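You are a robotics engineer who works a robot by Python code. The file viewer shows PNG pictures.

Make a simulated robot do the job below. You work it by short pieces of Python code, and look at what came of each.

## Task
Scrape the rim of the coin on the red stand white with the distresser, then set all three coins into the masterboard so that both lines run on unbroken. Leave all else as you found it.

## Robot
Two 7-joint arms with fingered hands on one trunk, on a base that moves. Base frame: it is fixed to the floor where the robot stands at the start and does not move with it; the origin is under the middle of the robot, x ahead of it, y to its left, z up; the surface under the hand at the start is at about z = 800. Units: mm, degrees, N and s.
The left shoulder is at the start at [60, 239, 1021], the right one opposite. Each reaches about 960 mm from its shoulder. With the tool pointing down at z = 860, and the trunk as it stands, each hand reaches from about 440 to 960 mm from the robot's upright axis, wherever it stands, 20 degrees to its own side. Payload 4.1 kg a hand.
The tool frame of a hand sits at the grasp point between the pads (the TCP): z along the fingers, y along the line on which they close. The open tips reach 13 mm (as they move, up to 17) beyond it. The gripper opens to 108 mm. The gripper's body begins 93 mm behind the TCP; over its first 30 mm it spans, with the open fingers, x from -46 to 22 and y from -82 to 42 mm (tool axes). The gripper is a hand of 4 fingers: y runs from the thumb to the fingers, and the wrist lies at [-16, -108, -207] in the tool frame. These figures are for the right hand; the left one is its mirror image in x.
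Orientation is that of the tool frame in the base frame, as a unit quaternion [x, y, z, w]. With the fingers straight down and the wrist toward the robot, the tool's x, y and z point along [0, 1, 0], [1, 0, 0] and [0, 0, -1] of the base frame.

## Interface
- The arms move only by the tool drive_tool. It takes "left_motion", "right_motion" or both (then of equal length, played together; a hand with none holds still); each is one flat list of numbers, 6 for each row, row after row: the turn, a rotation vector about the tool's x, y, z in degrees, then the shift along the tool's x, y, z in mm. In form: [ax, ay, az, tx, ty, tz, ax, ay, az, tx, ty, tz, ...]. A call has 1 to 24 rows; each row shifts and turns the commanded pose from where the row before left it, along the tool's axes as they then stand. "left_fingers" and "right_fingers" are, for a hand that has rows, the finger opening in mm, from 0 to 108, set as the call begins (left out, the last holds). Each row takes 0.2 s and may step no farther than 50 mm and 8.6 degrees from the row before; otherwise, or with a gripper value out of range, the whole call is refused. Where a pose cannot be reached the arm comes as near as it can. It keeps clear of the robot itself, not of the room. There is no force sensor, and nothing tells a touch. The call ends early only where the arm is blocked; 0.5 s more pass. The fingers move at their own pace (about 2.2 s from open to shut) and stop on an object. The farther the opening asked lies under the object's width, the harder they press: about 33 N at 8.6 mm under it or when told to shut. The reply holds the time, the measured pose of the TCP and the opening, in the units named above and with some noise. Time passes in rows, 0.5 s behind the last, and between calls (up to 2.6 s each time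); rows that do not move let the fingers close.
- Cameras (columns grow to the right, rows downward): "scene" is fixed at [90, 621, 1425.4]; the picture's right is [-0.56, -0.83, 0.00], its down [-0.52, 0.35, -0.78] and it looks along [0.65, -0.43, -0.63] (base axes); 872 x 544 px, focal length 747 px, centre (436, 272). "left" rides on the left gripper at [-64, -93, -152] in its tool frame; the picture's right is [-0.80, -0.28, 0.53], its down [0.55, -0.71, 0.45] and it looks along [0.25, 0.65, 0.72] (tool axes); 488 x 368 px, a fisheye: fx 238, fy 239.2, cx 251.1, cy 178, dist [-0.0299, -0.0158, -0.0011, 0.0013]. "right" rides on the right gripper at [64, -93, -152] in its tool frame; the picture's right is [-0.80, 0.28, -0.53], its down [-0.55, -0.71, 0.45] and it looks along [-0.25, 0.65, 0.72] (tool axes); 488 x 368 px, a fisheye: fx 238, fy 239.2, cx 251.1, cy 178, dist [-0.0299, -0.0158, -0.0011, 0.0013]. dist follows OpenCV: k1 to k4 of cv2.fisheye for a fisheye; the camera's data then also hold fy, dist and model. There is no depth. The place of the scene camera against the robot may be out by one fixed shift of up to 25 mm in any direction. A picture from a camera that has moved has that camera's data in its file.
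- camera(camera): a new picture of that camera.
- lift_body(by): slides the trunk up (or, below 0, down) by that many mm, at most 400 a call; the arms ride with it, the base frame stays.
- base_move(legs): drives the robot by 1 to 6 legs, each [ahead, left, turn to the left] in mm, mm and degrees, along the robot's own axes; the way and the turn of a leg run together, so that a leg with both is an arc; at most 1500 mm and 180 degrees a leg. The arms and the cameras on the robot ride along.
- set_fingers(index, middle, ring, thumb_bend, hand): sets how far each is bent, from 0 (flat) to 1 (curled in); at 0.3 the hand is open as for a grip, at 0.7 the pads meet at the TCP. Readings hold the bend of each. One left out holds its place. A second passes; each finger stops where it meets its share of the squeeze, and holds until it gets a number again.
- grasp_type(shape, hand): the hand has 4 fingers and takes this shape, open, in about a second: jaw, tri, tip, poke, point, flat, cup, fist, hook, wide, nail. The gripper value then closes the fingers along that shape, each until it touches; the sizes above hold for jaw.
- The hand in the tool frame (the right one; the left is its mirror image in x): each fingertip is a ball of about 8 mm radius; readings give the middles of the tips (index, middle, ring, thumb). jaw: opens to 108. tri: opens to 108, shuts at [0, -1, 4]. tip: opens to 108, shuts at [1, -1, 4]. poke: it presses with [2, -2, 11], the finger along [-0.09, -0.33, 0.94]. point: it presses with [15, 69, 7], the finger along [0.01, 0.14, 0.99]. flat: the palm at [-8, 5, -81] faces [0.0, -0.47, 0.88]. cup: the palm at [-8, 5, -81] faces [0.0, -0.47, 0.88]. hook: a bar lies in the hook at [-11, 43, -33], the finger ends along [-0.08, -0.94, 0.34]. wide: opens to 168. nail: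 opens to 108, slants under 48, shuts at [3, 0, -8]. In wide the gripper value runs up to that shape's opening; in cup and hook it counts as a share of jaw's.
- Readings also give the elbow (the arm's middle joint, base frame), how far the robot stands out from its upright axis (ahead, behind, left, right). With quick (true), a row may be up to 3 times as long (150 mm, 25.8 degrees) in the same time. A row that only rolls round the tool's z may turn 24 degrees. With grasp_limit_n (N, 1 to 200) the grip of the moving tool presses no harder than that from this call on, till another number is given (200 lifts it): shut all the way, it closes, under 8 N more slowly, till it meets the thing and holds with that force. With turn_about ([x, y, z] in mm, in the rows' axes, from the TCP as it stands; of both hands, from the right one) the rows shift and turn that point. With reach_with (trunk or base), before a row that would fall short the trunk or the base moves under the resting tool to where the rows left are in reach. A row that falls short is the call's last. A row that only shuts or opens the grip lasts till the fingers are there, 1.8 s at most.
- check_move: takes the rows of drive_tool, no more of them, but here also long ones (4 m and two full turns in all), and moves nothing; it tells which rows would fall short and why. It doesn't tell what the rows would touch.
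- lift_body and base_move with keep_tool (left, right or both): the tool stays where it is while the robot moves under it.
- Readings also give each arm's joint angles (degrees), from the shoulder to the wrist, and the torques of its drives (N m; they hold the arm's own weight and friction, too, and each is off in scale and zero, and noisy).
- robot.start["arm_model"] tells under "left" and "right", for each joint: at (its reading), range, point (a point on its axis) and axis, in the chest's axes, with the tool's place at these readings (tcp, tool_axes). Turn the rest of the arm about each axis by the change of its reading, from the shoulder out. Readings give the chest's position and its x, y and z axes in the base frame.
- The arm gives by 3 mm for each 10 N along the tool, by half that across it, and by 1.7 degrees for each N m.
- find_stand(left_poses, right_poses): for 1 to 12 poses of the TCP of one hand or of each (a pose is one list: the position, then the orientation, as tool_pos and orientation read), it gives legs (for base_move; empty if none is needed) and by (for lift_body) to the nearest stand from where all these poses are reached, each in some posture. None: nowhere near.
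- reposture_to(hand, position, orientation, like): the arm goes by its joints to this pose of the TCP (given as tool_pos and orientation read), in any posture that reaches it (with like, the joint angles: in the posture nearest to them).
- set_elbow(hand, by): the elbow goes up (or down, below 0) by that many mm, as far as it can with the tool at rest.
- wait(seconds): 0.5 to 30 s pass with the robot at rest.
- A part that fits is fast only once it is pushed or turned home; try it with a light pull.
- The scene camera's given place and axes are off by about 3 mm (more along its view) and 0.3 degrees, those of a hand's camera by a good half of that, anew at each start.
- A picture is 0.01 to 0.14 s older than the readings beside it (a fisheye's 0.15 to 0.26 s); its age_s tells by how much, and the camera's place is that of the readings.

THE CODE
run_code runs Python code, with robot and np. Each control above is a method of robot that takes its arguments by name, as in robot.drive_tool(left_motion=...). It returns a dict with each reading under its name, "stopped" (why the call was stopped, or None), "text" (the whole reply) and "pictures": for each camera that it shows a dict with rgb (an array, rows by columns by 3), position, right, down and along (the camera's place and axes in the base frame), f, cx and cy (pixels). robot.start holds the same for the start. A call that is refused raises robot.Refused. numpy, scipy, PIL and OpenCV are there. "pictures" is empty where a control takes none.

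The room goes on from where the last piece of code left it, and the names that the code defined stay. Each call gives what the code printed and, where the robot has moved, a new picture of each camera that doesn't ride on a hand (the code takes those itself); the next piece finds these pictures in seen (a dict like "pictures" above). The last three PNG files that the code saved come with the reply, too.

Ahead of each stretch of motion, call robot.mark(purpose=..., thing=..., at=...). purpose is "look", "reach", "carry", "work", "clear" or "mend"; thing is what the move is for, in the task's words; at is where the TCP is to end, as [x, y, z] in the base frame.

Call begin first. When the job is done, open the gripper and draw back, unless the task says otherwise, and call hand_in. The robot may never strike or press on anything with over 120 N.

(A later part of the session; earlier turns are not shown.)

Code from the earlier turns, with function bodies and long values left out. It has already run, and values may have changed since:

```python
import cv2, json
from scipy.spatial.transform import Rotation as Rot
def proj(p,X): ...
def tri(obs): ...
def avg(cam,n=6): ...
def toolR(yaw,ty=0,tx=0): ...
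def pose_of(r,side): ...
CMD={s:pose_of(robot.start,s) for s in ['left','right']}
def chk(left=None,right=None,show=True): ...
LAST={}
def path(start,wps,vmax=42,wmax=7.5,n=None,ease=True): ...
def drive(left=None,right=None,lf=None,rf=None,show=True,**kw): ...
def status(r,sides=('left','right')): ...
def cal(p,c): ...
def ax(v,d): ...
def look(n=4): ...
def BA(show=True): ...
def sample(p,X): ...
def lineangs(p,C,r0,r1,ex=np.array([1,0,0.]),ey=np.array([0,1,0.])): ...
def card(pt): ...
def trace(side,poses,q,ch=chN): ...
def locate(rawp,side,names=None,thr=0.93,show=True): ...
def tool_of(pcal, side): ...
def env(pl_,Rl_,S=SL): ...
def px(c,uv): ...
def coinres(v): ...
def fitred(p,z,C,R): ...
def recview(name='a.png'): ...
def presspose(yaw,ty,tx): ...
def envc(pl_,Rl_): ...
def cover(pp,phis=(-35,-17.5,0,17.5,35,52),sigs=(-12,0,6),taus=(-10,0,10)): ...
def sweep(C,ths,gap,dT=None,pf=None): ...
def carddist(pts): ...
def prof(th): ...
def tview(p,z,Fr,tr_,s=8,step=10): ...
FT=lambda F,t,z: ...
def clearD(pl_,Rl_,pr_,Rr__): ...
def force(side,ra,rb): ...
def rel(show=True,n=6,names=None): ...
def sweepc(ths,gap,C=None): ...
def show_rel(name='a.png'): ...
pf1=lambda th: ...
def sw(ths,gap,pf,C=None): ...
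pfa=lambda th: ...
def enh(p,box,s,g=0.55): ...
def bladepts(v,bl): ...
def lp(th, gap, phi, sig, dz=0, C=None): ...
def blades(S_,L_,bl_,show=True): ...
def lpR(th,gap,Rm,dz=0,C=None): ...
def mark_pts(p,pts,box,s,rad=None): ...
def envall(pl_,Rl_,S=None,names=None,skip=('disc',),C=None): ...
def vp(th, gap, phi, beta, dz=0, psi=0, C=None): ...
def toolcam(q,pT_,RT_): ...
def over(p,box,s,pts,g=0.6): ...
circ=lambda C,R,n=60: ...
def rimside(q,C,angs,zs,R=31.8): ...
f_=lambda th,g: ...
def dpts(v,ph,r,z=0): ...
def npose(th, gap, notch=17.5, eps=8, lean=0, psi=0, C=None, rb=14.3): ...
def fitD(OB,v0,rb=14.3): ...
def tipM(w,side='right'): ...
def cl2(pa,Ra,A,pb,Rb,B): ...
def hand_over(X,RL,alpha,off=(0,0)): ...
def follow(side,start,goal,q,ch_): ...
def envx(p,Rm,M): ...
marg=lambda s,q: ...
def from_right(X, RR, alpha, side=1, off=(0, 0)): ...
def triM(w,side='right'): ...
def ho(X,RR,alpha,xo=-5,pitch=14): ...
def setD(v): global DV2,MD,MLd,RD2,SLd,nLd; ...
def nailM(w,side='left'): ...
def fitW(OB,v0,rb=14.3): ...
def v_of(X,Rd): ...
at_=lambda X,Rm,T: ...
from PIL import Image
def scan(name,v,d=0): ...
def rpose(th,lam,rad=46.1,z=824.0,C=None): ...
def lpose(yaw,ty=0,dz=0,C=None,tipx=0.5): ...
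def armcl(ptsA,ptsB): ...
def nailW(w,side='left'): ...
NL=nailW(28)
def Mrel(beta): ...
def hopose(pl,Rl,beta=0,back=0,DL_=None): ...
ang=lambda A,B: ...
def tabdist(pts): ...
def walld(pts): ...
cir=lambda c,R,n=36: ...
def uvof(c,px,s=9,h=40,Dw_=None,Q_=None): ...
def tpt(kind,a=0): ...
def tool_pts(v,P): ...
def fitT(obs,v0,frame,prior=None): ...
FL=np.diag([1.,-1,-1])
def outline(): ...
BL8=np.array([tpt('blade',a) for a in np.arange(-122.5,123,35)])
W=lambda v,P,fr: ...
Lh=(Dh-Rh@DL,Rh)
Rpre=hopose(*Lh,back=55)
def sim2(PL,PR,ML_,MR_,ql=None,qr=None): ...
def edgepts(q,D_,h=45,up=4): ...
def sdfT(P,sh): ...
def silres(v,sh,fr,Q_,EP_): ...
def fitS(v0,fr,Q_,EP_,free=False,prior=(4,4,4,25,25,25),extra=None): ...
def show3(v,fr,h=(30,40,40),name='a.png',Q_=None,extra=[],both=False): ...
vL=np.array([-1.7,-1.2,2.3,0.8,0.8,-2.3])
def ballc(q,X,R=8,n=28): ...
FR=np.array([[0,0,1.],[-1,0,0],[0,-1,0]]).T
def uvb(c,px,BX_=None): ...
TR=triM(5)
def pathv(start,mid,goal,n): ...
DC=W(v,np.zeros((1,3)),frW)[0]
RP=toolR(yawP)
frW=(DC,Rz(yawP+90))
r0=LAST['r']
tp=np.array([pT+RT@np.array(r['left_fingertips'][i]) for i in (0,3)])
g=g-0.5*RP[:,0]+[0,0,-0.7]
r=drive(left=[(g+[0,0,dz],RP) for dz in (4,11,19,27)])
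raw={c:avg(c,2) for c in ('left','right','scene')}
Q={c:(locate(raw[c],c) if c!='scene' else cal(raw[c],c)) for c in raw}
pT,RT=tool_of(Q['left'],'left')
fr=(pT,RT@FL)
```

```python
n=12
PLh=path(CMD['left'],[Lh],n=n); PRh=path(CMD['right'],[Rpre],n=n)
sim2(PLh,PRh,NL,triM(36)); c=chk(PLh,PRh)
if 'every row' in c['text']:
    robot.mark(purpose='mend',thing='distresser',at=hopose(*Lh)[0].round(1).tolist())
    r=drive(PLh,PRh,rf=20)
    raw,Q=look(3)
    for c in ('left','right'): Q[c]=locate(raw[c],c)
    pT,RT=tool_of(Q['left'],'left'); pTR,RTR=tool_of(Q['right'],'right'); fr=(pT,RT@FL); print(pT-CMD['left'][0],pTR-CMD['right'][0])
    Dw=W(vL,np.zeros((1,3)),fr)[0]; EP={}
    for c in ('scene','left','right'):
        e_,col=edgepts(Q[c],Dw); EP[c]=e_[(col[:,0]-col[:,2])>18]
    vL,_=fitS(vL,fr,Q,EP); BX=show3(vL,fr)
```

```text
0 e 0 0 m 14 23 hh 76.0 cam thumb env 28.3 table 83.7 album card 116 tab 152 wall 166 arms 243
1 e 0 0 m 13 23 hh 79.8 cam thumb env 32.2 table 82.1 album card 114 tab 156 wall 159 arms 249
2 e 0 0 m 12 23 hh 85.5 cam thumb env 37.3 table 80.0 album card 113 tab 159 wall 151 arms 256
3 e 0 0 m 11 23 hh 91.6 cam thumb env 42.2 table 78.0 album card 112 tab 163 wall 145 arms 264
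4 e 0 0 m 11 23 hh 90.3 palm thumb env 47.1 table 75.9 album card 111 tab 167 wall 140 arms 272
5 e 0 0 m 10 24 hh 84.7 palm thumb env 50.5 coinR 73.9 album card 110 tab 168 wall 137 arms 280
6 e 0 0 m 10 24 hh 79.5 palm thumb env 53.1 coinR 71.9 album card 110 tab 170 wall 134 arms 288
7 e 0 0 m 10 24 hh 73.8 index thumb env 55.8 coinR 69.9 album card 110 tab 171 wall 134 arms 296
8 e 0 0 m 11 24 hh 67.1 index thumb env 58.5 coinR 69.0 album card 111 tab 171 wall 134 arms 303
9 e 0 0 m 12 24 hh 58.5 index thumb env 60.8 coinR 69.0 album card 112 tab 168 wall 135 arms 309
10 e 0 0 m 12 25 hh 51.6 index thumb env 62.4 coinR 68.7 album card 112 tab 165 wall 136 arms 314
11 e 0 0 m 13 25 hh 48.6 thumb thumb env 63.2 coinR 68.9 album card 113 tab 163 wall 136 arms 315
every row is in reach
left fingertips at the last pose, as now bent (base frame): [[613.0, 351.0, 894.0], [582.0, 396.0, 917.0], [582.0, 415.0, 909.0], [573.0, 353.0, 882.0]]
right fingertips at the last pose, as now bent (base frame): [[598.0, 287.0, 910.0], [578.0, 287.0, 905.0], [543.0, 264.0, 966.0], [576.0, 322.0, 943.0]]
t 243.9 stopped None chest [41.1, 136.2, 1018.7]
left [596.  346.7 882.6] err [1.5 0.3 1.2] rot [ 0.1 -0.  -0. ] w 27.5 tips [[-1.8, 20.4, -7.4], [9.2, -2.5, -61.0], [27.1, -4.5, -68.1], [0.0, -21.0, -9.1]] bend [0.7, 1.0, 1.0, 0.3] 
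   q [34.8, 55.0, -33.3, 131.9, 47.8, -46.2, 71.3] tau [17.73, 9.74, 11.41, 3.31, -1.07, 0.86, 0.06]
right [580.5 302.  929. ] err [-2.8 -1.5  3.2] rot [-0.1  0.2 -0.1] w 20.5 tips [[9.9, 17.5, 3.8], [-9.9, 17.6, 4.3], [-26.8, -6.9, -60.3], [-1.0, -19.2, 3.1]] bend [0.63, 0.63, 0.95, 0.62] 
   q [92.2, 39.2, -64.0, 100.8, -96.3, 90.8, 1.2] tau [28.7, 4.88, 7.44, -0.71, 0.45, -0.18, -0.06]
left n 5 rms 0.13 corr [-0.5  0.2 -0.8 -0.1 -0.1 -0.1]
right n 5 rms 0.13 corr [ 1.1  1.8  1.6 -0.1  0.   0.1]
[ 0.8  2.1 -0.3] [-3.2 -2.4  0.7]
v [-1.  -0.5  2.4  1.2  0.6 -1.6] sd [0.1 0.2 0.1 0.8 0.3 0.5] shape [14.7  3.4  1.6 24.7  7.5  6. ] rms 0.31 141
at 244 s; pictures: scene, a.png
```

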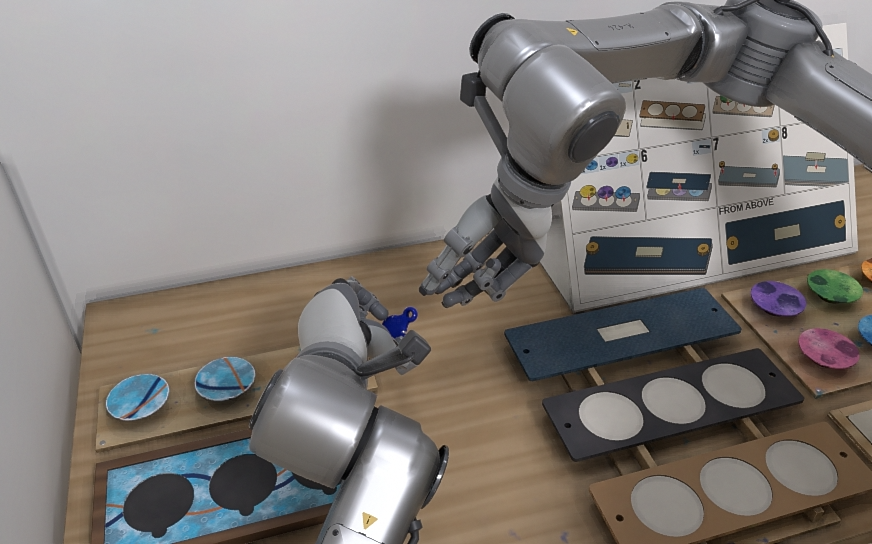

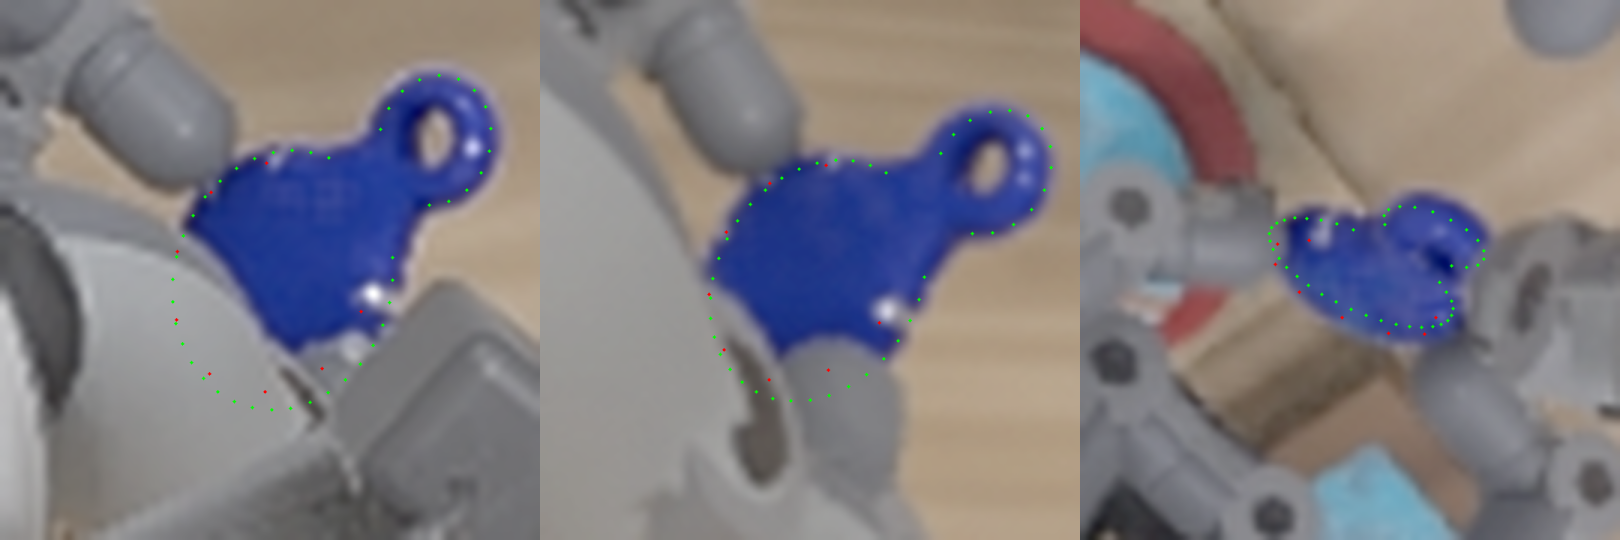

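```python
Rd=fr[1]@Rot.from_rotvec(np.radians(vL[3:])).as_matrix(); Dw=fr[0]+fr[1]@vL[:3]
Rr=np.stack([np.cross(-Rd[:,2],Rd[:,0]),-Rd[:,2],Rd[:,0]],1)
DR=np.array([0.3,0.3,6.0]); eR=pTR-CMD['right'][0]
goal=(Dw-Rr@DR-eR,Rr)
PR_=path(CMD['right'],[(goal[0]-38*Rr[:,2],Rr),goal],vmax=14)
r=drive(right=PR_)
raw,Q=look(3)
for c in ('left','right'): Q[c]=locate(raw[c],c)
pT,RT=tool_of(Q['left'],'left'); pTR,RTR=tool_of(Q['right'],'right'); fr=(pT,RT@FL)
Dw=W(vL,np.zeros((1,3)),fr)[0]; print('disc in right frame',RTR.T@(Dw-pTR))
pr0,Rr0=pose_of(r,'right'); pl0,Rl0=pose_of(r,'left'); print('by readings',Rr0.T@(W(vL,np.zeros((1,3)),(pl0,Rl0@FL))[0]-pr0))
tf=np.array(r['right_fingertips']); ims=[]
for c,hh in (('scene',30),('left',40),('right',40)):
    uv=proj(Q[c],Dw)[0].astype(int); box=(uv[0]-hh+8,uv[1]-hh-5,uv[0]+hh+8,uv[1]+hh-5); ex_=[(W(vL,outline(),fr),(0,255,0))]
    for i,rad in ((0,6.8),(1,6.8),(3,8)): ex_.append((ballc(Q[c],pTR+RTR@tf[i],rad),(255,255,0)))
    ims.append(cv2.resize(over(Q[c],box,720//(2*hh),ex_),(600,600),interpolation=cv2.INTER_AREA))
Image.fromarray(np.hstack(ims)).save('a.png')
```

```text
t 245.7 stopped None chest [41.2, 136.3, 1018.7]
right [594.9 346.  888.8] err [-1.8 -1.8  1.9] rot [ 0.1 -0.   0. ] w 20.5 tips [[9.9, 17.5, 3.8], [-9.9, 17.6, 4.3], [-26.8, -6.9, -60.3], [-1.0, -19.2, 3.1]] bend [0.63, 0.63, 0.95, 0.62] 
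   q [91.1, 32.3, -67.1, 94.0, -101.0, 88.0, 2.6] tau [29.54, 4.45, 6.87, -0.11, 0.4, -0.25, -0.05]
left n 5 rms 0.11 corr [-0.2  0.4 -0.9 -0.2 -0.1 -0.1]
right n 4 rms 0.19 corr [ 1.3  0.6 -0.4 -0.1  0.1  0.1]
disc in right frame [-0.5  0.8  6.7]
by readings [-0.2  1.7  3.8]
at 246 s; pictures: scene, a.png
```

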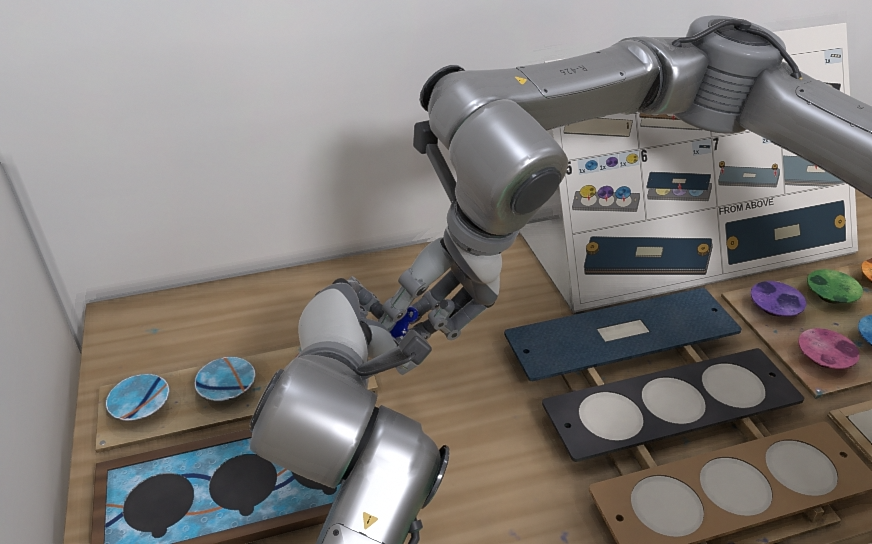

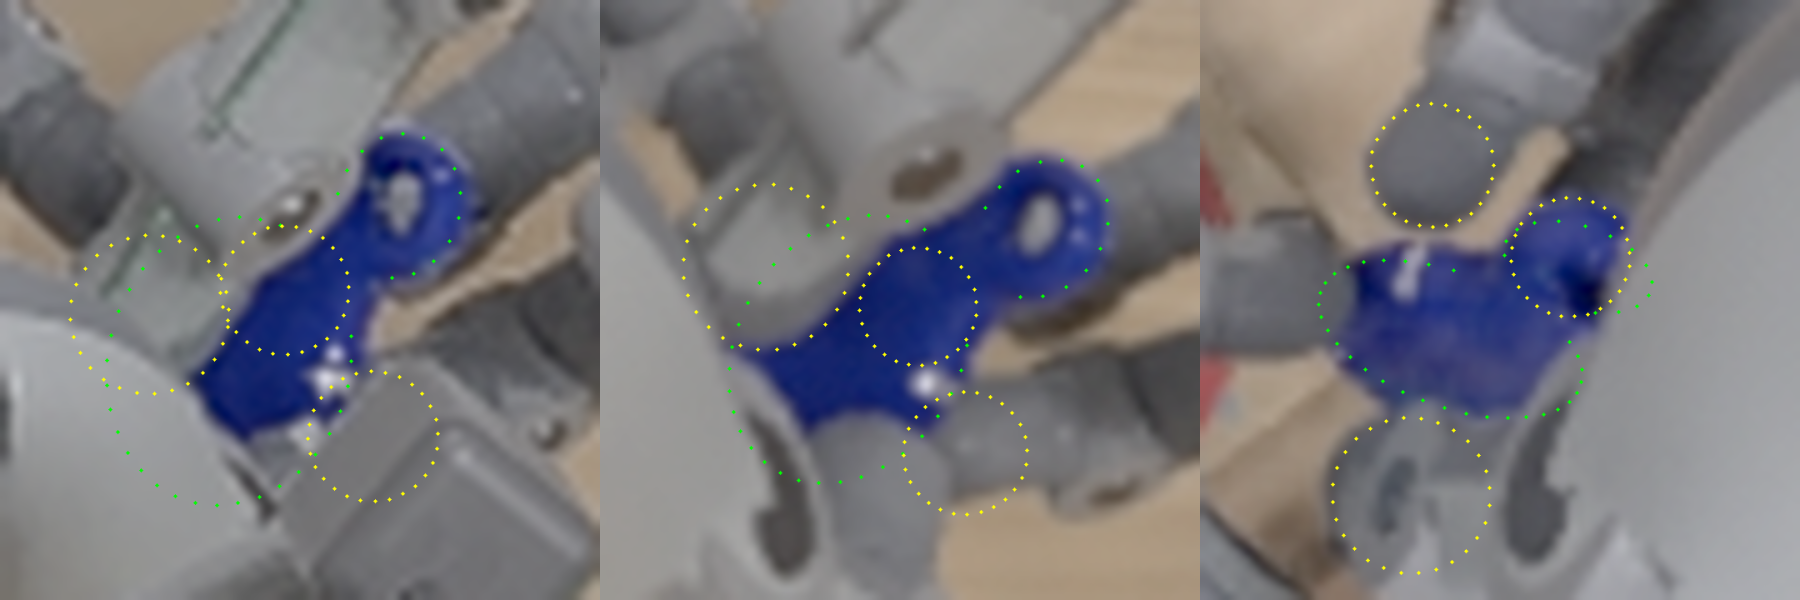

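```python
p_,R_=CMD['right']; g_=(p_+R_@np.array([-1.0,0.4,0.3]),R_)
r=drive(right=[g_]*7,rf=0,grasp_limit_n=14); status(r,['left'])
if 2<r['right_gripper_width']<8:
    r=drive(left=[CMD['left']]*2,lf=46)
    B1=(g_[0]-52*R_[:,2],R_)
    r=drive(right=path(CMD['right'],[B1],vmax=20))
raw,Q=look(3)
for c in ('left','right'): Q[c]=locate(raw[c],c)
pTR,RTR=tool_of(Q['right'],'right'); frR=(pTR,RTR@FR); vR=np.array([6.,0,0,0,0,0])
BX=show3(vR,frR,both=True)
```

```text
t 247.6 stopped None chest [41.1, 136.4, 1018.7]
right [594.3 346.3 887.2] err [-1.6 -1.5  1.1] rot [ 0.1 -0.   0. ] w 5.0 tips [[10.7, 9.7, 3.6], [-10.3, 8.9, 4.2], [-26.4, -7.0, -67.7], [0.8, -10.3, 3.0]] bend [0.69, 0.69, 1.0, 0.68] 
   q [91.0, 32.1, -67.2, 94.0, -101.1, 87.9, 2.7] tau [31.01, 5.92, 7.71, -0.01, 0.46, -0.25, -0.03]
t 247.6 stopped None chest [41.1, 136.4, 1018.7]
left [595.9 346.7 882.8] err [1.4 0.3 1.4] rot [ 0.1 -0.  -0. ] w 27.5 tips [[-1.8, 20.4, -7.4], [9.2, -2.5, -61.0], [27.1, -4.5, -68.1], [0.0, -21.0, -9.1]] bend [0.7, 1.0, 1.0, 0.3] 
   q [34.9, 55.0, -33.3, 131.9, 47.8, -46.2, 71.3] tau [16.48, 10.75, 10.84, 2.51, -1.08, 0.8, 0.09]
t 249.5 stopped None chest [41.1, 136.4, 1018.7]
left [596.  346.7 882.6] err [1.5 0.3 1.2] rot [ 0.1 -0.  -0. ] w 47.0 tips [[-1.1, 31.4, -7.7], [9.5, -3.8, -51.5], [27.1, -7.9, -60.1], [2.4, -31.8, -9.0]] bend [0.59, 0.93, 0.95, 0.31] 
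   q [34.9, 55.0, -33.3, 131.9, 47.8, -46.2, 71.3] tau [16.71, 10.01, 10.92, 2.83, -1.08, 0.92, 0.1]
t 251.0 stopped None chest [41.1, 136.2, 1018.7]
right [584.8 308.4 923. ] err [ 0.2 -2.5  2. ] rot [ 0.1 -0.   0. ] w 4.5 tips [[9.7, 8.6, 3.2], [-8.8, 8.8, 4.7], [-27.7, -4.9, -70.6], [0.8, -10.3, 3.0]] bend [0.69, 0.69, 1.0, 0.68] 
   q [92.3, 38.0, -64.6, 99.8, -97.3, 90.6, 3.2] tau [29.88, 4.97, 6.8, -1.23, 0.46, -0.21, -0.09]
left n 5 rms 0.27 corr [-0.   0.5 -0.5 -0.1 -0.1 -0.1]
right n 7 rms 0.17 corr [ 1.3  1.9  1.6 -0.1 -0.   0. ]
at 251 s; pictures: scene, a.png
```

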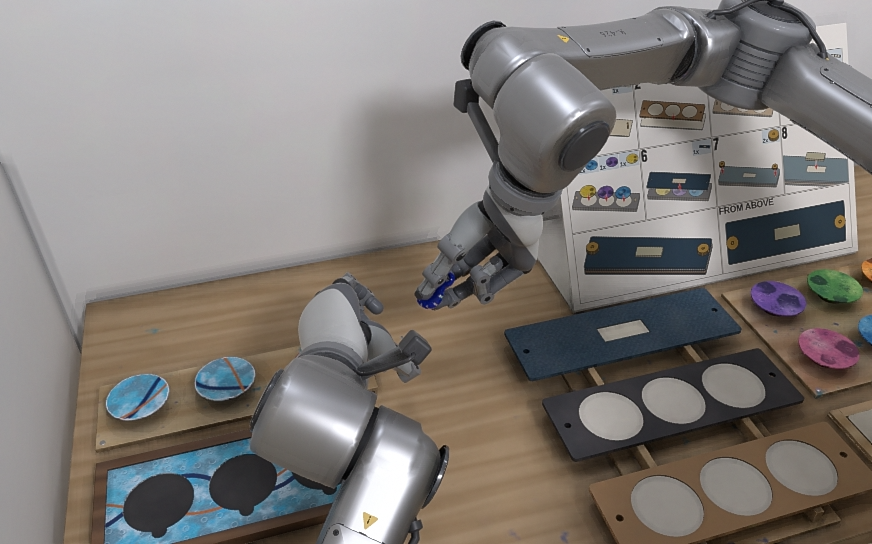

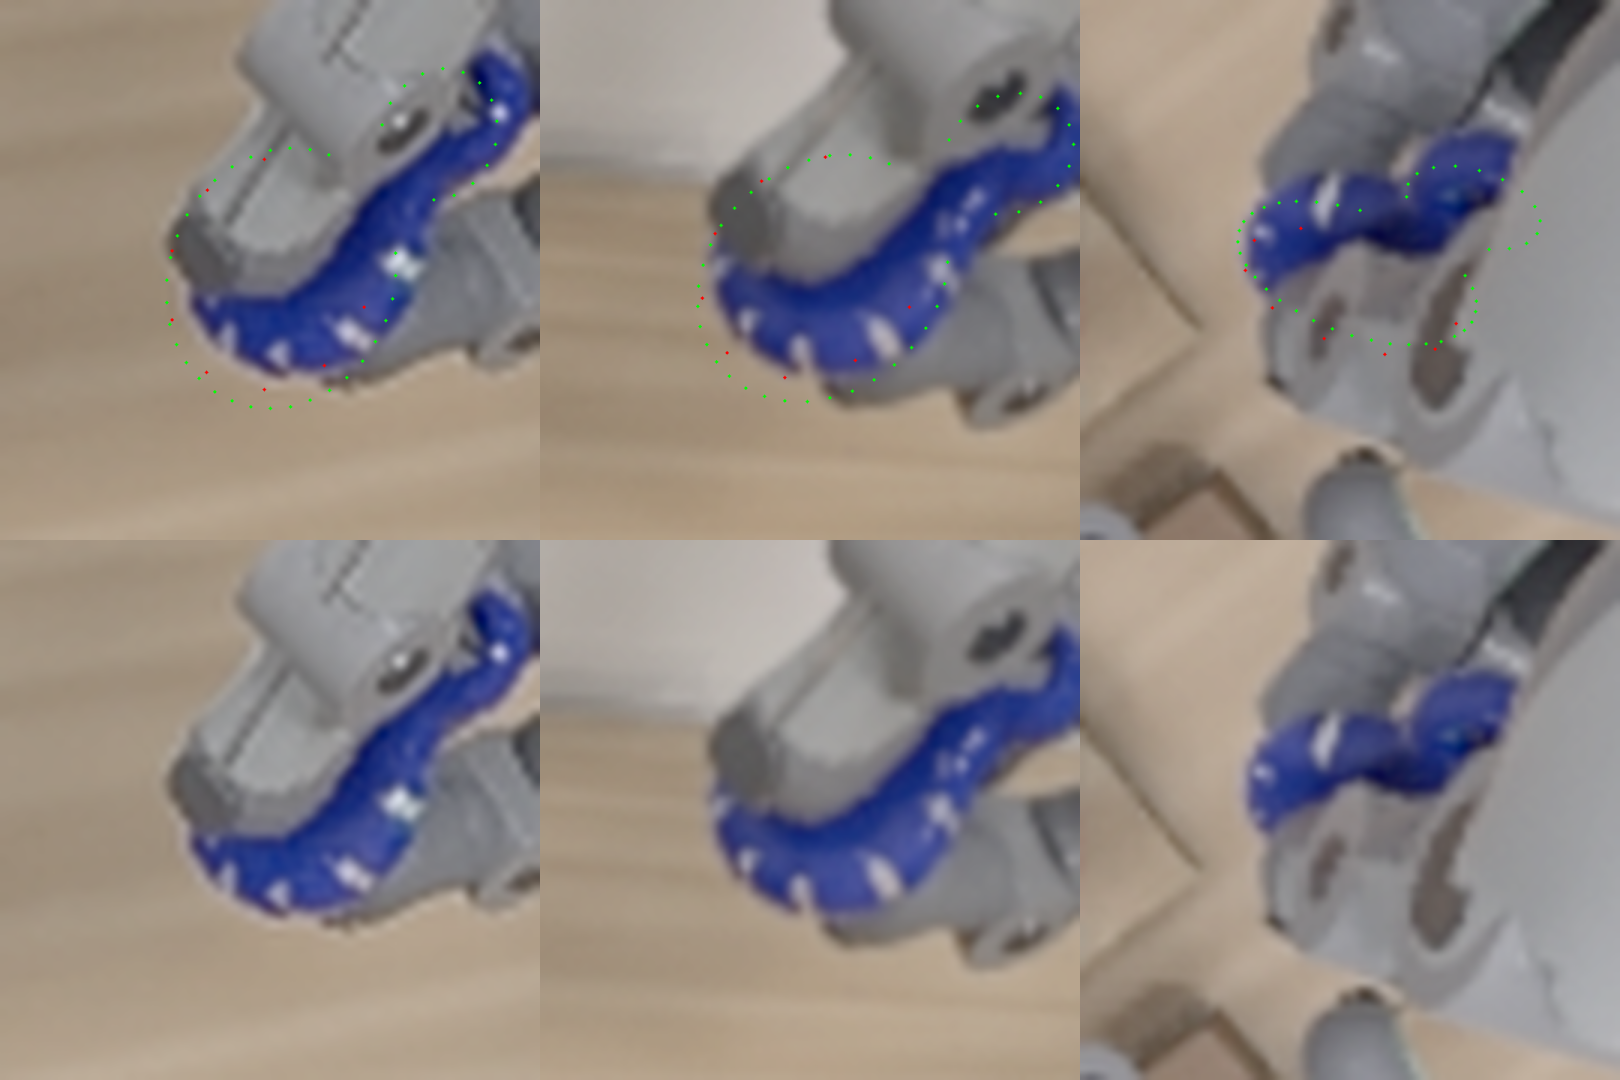

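```python
ext=[(Q['scene'],tpt('blade',a),uvb('scene',p),0.6) for a,p in ((17.5,(227,337)),(52.5,(279,352)),(87.5,(346,330)),(122.5,(398,260)))]
ext+=[(Q['left'],tpt('blade',a),uvb('left',p),0.7) for a,p in ((-17.5,(182,262)),(17.5,(207,320)),(52.5,(260,346)),(87.5,(339,332)),(122.5,(400,268)))]
ext+=[(Q['right'],tpt('blade',-122.5),uvb('right',(244,212)),0.6),(Q['right'],tpt('blade',-87.5),uvb('right',(184,235)),0.9)]
Dw=W(vR,np.zeros((1,3)),frR)[0]; EP={}
for c in ('scene','left','right'):
    e_,col=edgepts(Q[c],Dw); EP[c]=e_[(col[:,0]-col[:,2])>18]
vR,_=fitS([3.,0.3,0.1,0.1,0.1,0.1],frR,Q,EP,extra=ext)
print([ (proj(q,W(vR,P[None],frR))[0]-uv).round(1).tolist() for q,P,uv,w in ext])
tf=np.array(r['right_fingertips']); ims=[]
for c,hh in (('scene',30),('left',40),('right',40)):
    uv=proj(Q[c],Dw)[0].astype(int); box=(uv[0]-hh,uv[1]-hh,uv[0]+hh,uv[1]+hh); ex_=[(W(vR,outline(),frR),(0,255,0)),(W(vR,BL8,frR),(255,0,0))]
    for i,rad in ((0,6.8),(1,6.8),(3,8)): ex_.append((ballc(Q[c],pTR+RTR@tf[i],rad),(255,255,0)))
    ims.append(cv2.resize(over(Q[c],box,720//(2*hh),ex_),(600,600),interpolation=cv2.INTER_AREA))
Image.fromarray(np.hstack(ims)).save('a.png')
```

```text
v [ 1.6 -0.6  0.8  2.8 -3.8 -0.5] sd [0.1 0.1 0.2 1.1 0.9 0.7] shape [14.7  3.4  1.6 24.7  7.5  6. ] rms 0.65 56
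[[-0.4, 0.2], [0.3, 0.5], [-0.3, 0.3], [-1.3, 1.7], [1.0, 0.5], [0.9, -0.2], [1.8, -0.4], [0.7, -0.7], [-0.0, 1.2], [-1.1, -0.1], [0.5, -1.3]]
at 251 s; pictures: a.png
```

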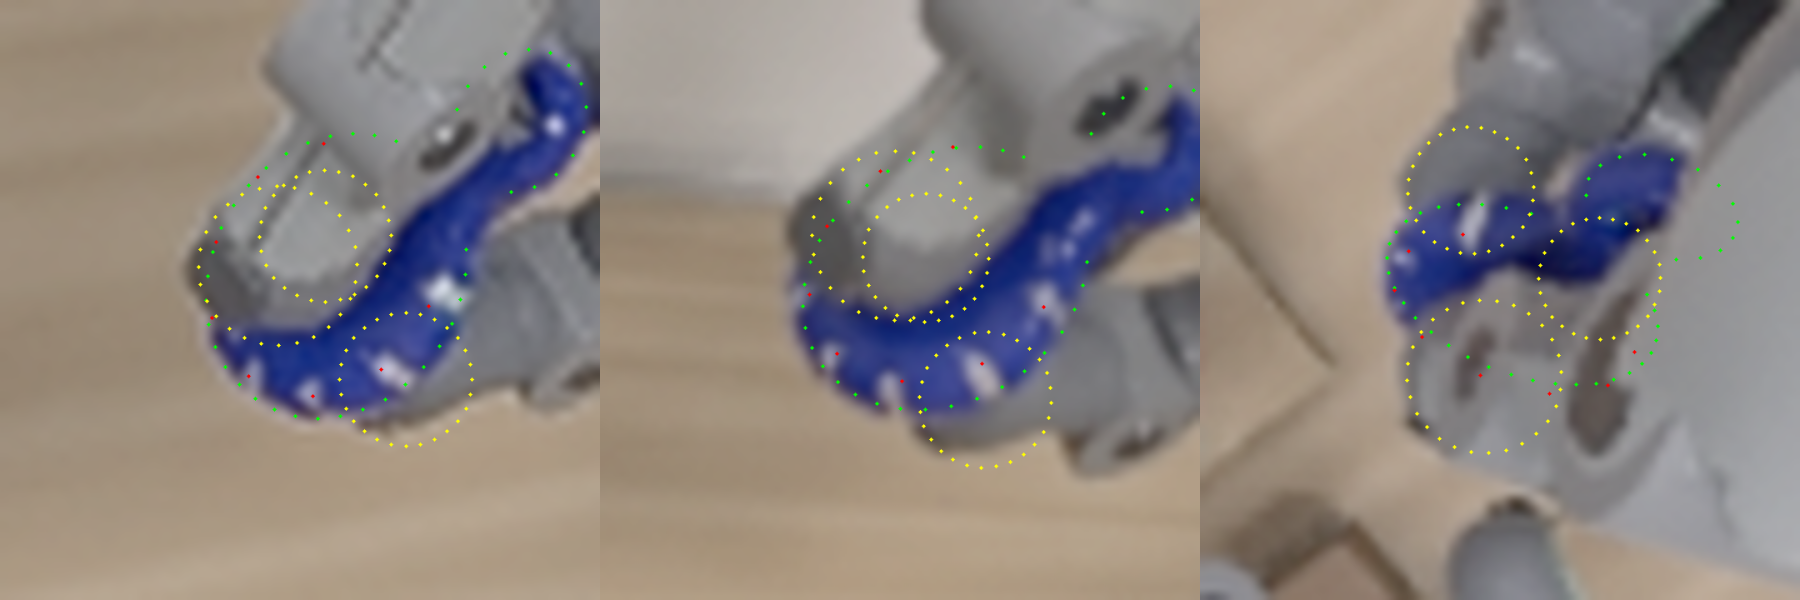

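```python
CC=np.array([654.0,402.7,822.5]); DR=np.array([0.4,-0.3,2.5])
Lg=lpose(-55,dz=10); Rg=rpose(-110,33,rad=56,z=829)
n=13
PL_=pathv(CMD['left'],(CMD['left'][0]+Lg[0])/2+[0,0,18],Lg,n); PR_=pathv(CMD['right'],(CMD['right'][0]+Rg[0])/2+[0,-8,5],Rg,n)
sim2(PL_,PR_,tipM(50,'left'),TR); c=chk(PL_,PR_)
if 'every row' in c['text']:
    robot.mark(purpose='carry',thing='distresser',at=Rg[0].round(1).tolist())
    r=robot.grasp_type(shape='tip',hand='left'); LAST['r']=r
    r=drive(PL_,PR_,lf=24)
    raw,Q=look(3)
    for c in ('left','right'): Q[c]=locate(raw[c],c)
    pT,RT=tool_of(Q['left'],'left'); pTR,RTR=tool_of(Q['right'],'right'); frR=(pTR,RTR@FR)
    print(pT-CMD['left'][0],pTR-CMD['right'][0])
    BX=show3(vR,frR,both=True)
```

```text
0 e 0 0 m 13 25 hh 38.1 index index env 60.9 table 75.0 album card 115 tab 166 wall 132 arms 301
1 e 0 0 m 15 25 hh 36.6 index index env 58.5 frame 70.5 album card 116 tab 174 wall 124 arms 296
2 e 0 0 m 17 25 hh 34.5 index index env 53.9 frame 64.6 album card 118 tab 185 wall 116 arms 289
3 e 0 0 m 19 26 hh 32.6 index index env 50.9 frame 59.0 album card 120 tab 193 wall 111 arms 282
4 e 0 0 m 22 27 hh 31.1 index index env 49.7 frame 53.7 album card 122 tab 204 wall 109 arms 277
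5 e 0 0 m 24 28 hh 30.1 index index env 47.0 coinR 49.0 album card 123 tab 209 wall 108 arms 273
6 e 0 0 m 27 29 hh 29.8 index index env 43.5 coinR 45.1 album card 125 tab 213 wall 109 arms 271
7 e 0 0 m 30 30 hh 29.0 index index env 38.9 coinR 42.7 album card 126 tab 220 wall 111 arms 270
8 e 0 0 m 32 32 hh 27.3 index index env 33.1 coinR 41.5 table card 127 tab 219 wall 113 arms 269
9 e 0 0 m 35 33 hh 24.8 index index env 26.4 coinR 33.1 table card 129 tab 221 wall 117 arms 268
10 e 0 0 m 37 35 hh 21.8 index index env 19.1 coinR 24.2 coinR card 130 tab 217 wall 120 arms 268
11 e 0 0 m 38 35 hh 19.3 index index env 13.2 coinR 15.6 coinR card 131 tab 216 wall 123 arms 267
12 e 0 0 m 39 33 hh 17.1 index index env 10.0 coinR 11.7 coinR card 131 tab 216 wall 124 arms 266
every row is in reach
left fingertips at the last pose, as now bent (base frame): [[671.0, 377.0, 853.0], [659.0, 412.0, 896.0], [672.0, 425.0, 905.0], [638.0, 430.0, 854.0]]
right fingertips at the last pose, as now bent (base frame): [[646.0, 354.0, 835.0], [640.0, 339.0, 824.0], [609.0, 291.0, 877.0], [625.0, 353.0, 831.0]]
t 255.0 stopped None chest [40.9, 137.0, 1019.7]
left [653.1 403.1 844.2] err [-0.5  0.7 -0.8] rot [-0.  -0.  -0.2] w 23.4 tips [[-0.2, 18.8, 4.0], [10.5, -4.7, -51.3], [27.1, -7.9, -60.1], [0.4, -20.2, 2.9]] bend [0.61, 0.93, 0.95, 0.61] 
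   q [66.3, 55.6, -51.2, 105.9, 90.3, -65.0, -6.6] tau [22.95, 10.11, 13.03, 1.47, -0.86, 0.7, 0.08]
right [633.7 347.2 832.3] err [-0.8 -1.2  1.4] rot [-0.3  0.1 -0.2] w 4.5 tips [[9.7, 8.6, 3.2], [-8.8, 8.8, 4.7], [-27.7, -4.9, -70.6], [0.8, -10.3, 3.0]] bend [0.69, 0.69, 1.0, 0.68] 
   q [96.8, 32.0, -84.2, 102.4, -130.5, 78.8, -37.9] tau [29.01, 5.56, 6.82, -0.11, -0.5, 0.01, 0.04]
left n 5 rms 0.17 corr [-0.3  0.4  0.2 -0.2 -0.1 -0.3]
right n 5 rms 0.19 corr [-0.5  0.4  0.5 -0.1 -0.  -0.2]
[-0.   1.6 -0.8] [-0.5 -1.7  0.7]
at 255 s; pictures: scene, a.png
```

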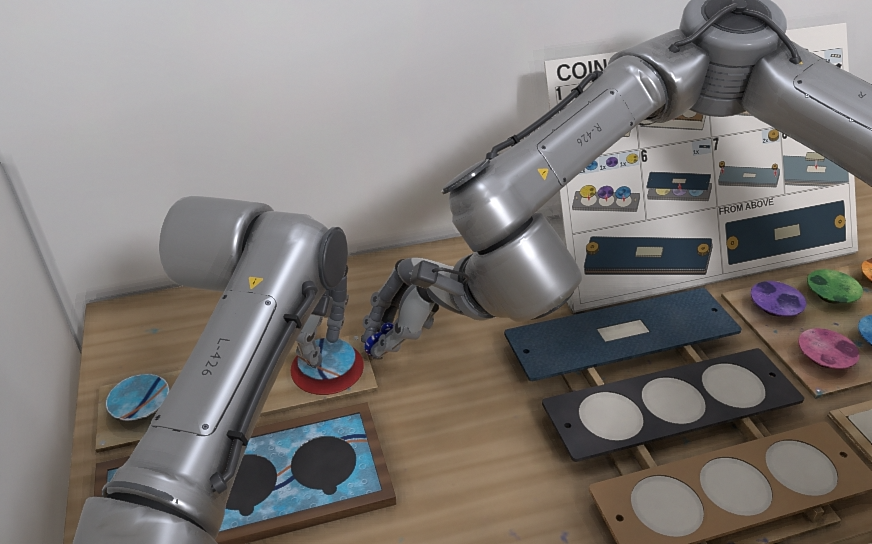

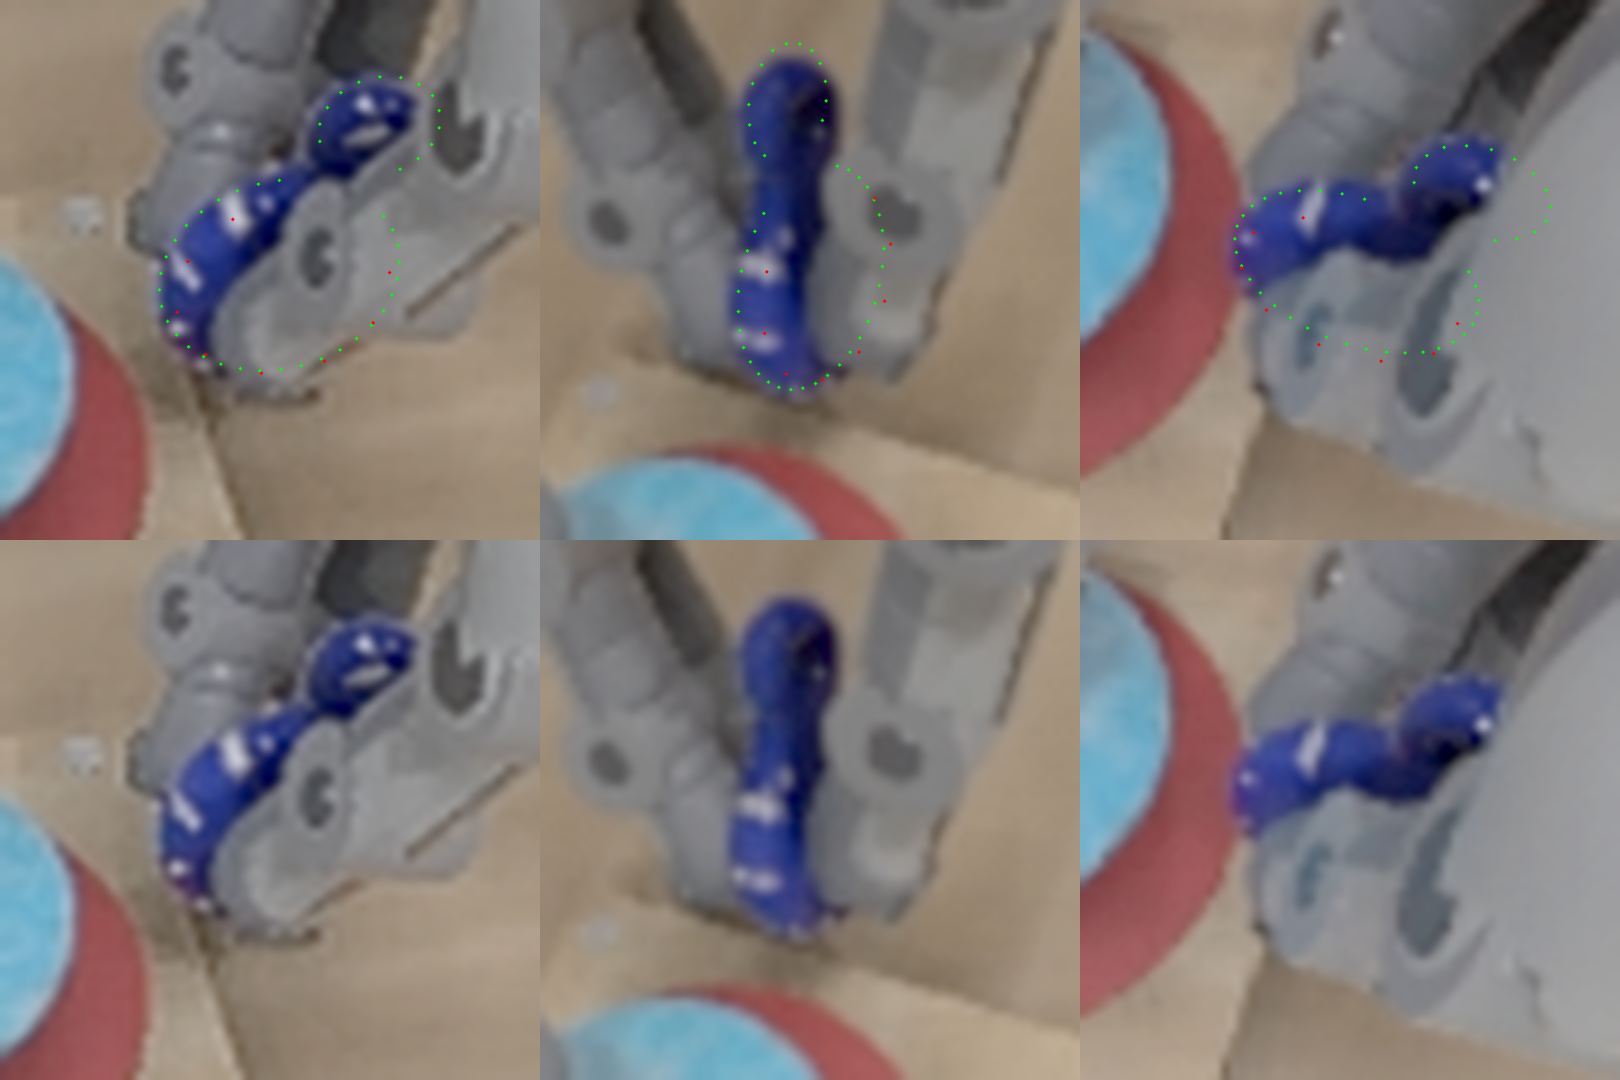

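```python
X1,e=tri([(Q['scene'],uvb('scene',(186,271))),(Q['left'],uvb('left',(216,341)))]); print('87',X1,e)
X2,e=tri([(Q['scene'],uvb('scene',(236,213))),(Q['left'],uvb('left',(220,267))),(Q['right'],uvb('right',(233,205)))]); print('122',X2,e)
mid=lambda a:np.array([13.6*np.cos(np.radians(a)),13.6*np.sin(np.radians(a)),0.3])
ext=[(Q['scene'],mid(-87.5),uvb('scene',(186,271)),0.4),(Q['scene'],mid(-122.5),uvb('scene',(236,213)),0.4),(Q['scene'],tpt('blade',-52.5),uvb('scene',(178,329)),0.5),(Q['scene'],tpt('blade',-17.5),uvb('scene',(203,364)),0.8),
     (Q['left'],mid(-87.5),uvb('left',(216,341)),0.4),(Q['left'],mid(-122.5),uvb('left',(220,267)),0.4),(Q['right'],mid(-122.5),uvb('right',(233,205)),0.5)]
Dw=W(vR,np.zeros((1,3)),frR)[0]; EP={}
for c in ('scene','left','right'):
    e_,col=edgepts(Q[c],Dw); EP[c]=e_[(col[:,0]-col[:,2])>18]
vR,_=fitS(vR,frR,Q,EP,extra=ext,prior=(2,2,2,4,4,6))
print([ (proj(q,W(vR,P[None],frR))[0]-uv).round(1).tolist() for q,P,uv,w in ext])
Rd=frR[1]@Rot.from_rotvec(np.radians(vR[3:])).as_matrix(); Dw=W(vR,np.zeros((1,3)),frR)[0]
S_=W(vR,mid(-52.5)[None]*[1,1,0],frR)[0]; sd=(S_-Dw)/13.6
print('disc',Dw,'slot',S_,'slot dir az/el',np.degrees(np.arctan2(sd[1],sd[0])),np.degrees(np.arcsin(sd[2])),'normal az/el',np.degrees(np.arctan2(Rd[1,2],Rd[0,2])),np.degrees(np.arcsin(Rd[2,2])))
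d=Dw-CC; print('r',np.hypot(*d[:2]),'theta',np.degrees(np.arctan2(d[1],d[0])))
BX=show3(vR,frR)
```

```text
87 [640.9 357.2 830.5] [array([ 0.2, -0. ]), array([-0.1,  0.2])]
122 [636.  352.6 842. ] [array([-0.1, -0.1]), array([-0.3,  0. ]), array([0.2, 0.5])]
v [ 4.5  1.2 -1.1 -2.7 -2.7 -1.3] sd [0.2 0.2 0.4 1.5 0.9 0.8] shape [14.7  3.4  1.6 24.7  7.5  6. ] rms 0.5 35
[[-0.2, -0.8], [-0.6, 1.0], [0.1, -0.4], [0.2, 0.1], [0.0, -0.2], [-0.2, 1.6], [-0.1, 1.1]]
disc [635.6 347.6 827.2] slot [639.5 360.6 826.4] slot dir az/el 73.5512660484878 -3.383794297994805 normal az/el 163.50414360372616 0.7969170184328486
r 58.10639505349254 theta -108.440326148837
at 255 s; pictures: a.png
```

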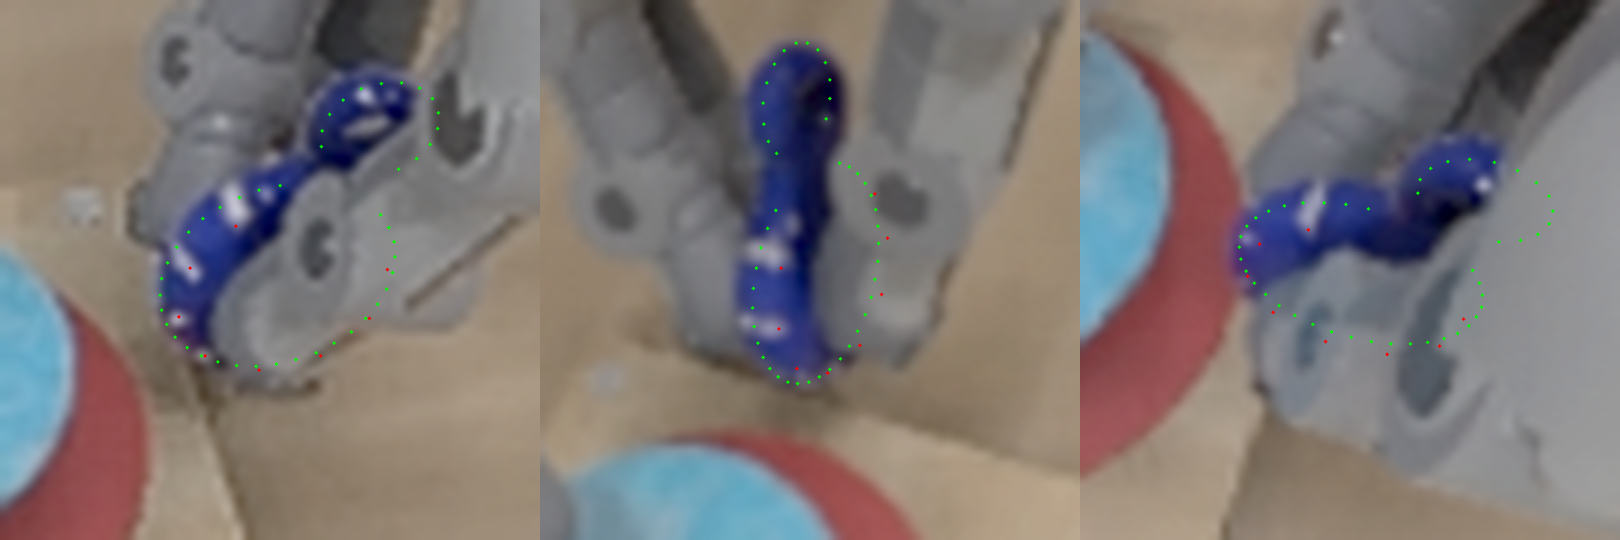

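```python
eL=np.array([-0.2,1.2,-0.8])
def lp2(yaw,d): return np.array([CC[0],CC[1],834.3-d])-eL,toolR(yaw)
rLfree=LAST['r']
robot.mark(purpose='work',thing='coin on the red stand',at=lp2(-55,4)[0].round(1).tolist())
r=drive(left=[lp2(-55,-5),lp2(-55,-1.5),lp2(-55,1.5),lp2(-55,4.5)],grasp_limit_n=16); status(r,['right'])
print(force('left',rLfree,r))
```

```text
t 256.3 stopped None chest [40.3, 137.5, 1018.8]
left [654.8 401.3 835.7] err [ 0.6 -0.2  5.1] rot [-0.3 -0.3 -0.2] w 25.9 tips [[-0.2, 18.8, 4.0], [10.5, -4.7, -51.3], [27.1, -7.9, -60.1], [1.0, -21.2, 3.0]] bend [0.61, 0.93, 0.95, 0.6] 
   q [65.6, 55.2, -51.5, 105.6, 89.4, -64.1, -6.9] tau [17.31, 7.3, 6.76, 0.39, -0.02, -0.59, -0.04]
t 256.3 stopped None chest [40.3, 137.5, 1018.8]
right [633.2 347.  832.1] err [-1.3 -1.4  1.2] rot [-0.1 -0.   0. ] w 4.5 tips [[9.7, 8.6, 3.2], [-8.8, 8.8, 4.7], [-27.7, -4.9, -70.6], [0.8, -10.3, 3.0]] bend [0.69, 0.69, 1.0, 0.68] 
   q [96.7, 32.1, -84.2, 102.3, -130.5, 78.3, -38.4] tau [29.46, 4.6, 6.79, -1.34, -0.3, 0.01, -0.03]
[ -1.6  -1.6 -12.1]
at 256 s; pictures: scene
```

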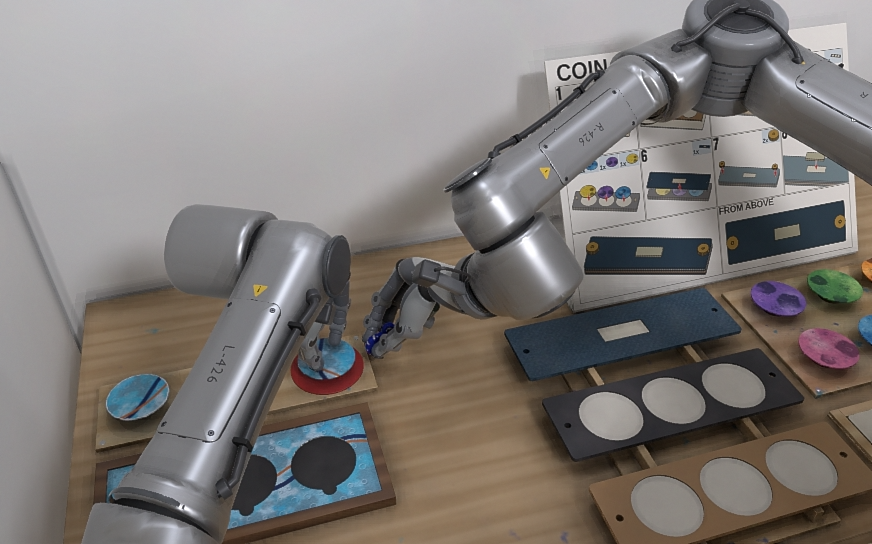

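```python
AB=np.arange(-126,127,36); BL8=np.array([tpt('blade',a) for a in AB])
mid=lambda a:np.array([13.8*np.cos(np.radians(a)),13.8*np.sin(np.radians(a)),0.3])
ext=[(Q['scene'],mid(-90),uvb('scene',(186,271),BX0),0.4) for BX0 in [None]][:0]
# pixel picks of the earlier crop (kept from the last fit)
px={'s90':(186,271),'s126':(236,213),'s54':(178,329),'s18':(203,364),'l90':(216,341),'l126':(220,267),'r126':(233,205)}
BXo=show3(np.array([1.6,-0.6,0.8,2.8,-3.8,-0.5]),frR,name='x.png')
ext=[(Q['scene'],mid(-90),uvb('scene',px['s90'],BXo),0.4),(Q['scene'],mid(-126),uvb('scene',px['s126'],BXo),0.4),(Q['scene'],tpt('blade',-54),uvb('scene',px['s54'],BXo),0.5),(Q['scene'],tpt('blade',-18),uvb('scene',px['s18'],BXo),0.8),
     (Q['left'],mid(-90),uvb('left',px['l90'],BXo),0.4),(Q['left'],mid(-126),uvb('left',px['l126'],BXo),0.4),(Q['right'],mid(-126),uvb('right',px['r126'],BXo),0.3)]
vR,_=fitS([3.,-0.3,0.1,0.1,-2,0.1],frR,Q,{'right':EP['right']},extra=ext,prior=(1.5,1,0.7,3,3,4))
print([ (proj(q,W(vR,P[None],frR))[0]-uv).round(1).tolist() for q,P,uv,w in ext])
def discinfo(v,fr):
    Rd=fr[1]@Rot.from_rotvec(np.radians(v[3:])).as_matrix(); D_=W(v,np.zeros((1,3)),fr)[0]; S_=W(v,mid(-54)[None]*[1,1,0],fr)[0]; sd=(S_-D_)/13.8; d=D_-CC
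    print('disc',D_,'slot',S_,'slot az/el %.1f %.1f'%(np.degrees(np.arctan2(sd[1],sd[0])),np.degrees(np.arcsin(sd[2]))),'normal el %.1f'%np.degrees(np.arcsin(Rd[2,2])),'r %.1f theta %.1f'%(np.hypot(*d[:2]),np.degrees(np.arctan2(d[1],d[0])))); return D_,S_
D_,S_=discinfo(vR,frR)
BX=show3(vR,frR)
```

```text
v [ 3.2  0.5 -0.2 -2.4 -3.7  0.5] sd [0.4 0.2 0.5 2.3 1.7 1. ] shape [14.7  3.4  1.6 24.7  7.5  6. ] rms 0.73 11
[[-0.2, -1.4], [-0.2, 0.1], [0.3, -0.7], [0.6, -0.1], [-0.0, -0.9], [-0.3, 0.4], [0.1, 0.6]]
disc [634.7 347.8 828.7] slot [638.5 361.  827.8] slot az/el 73.9 -3.7 normal el 1.9 r 58.2 theta -109.4
at 256 s; pictures: x.png, a.png
```

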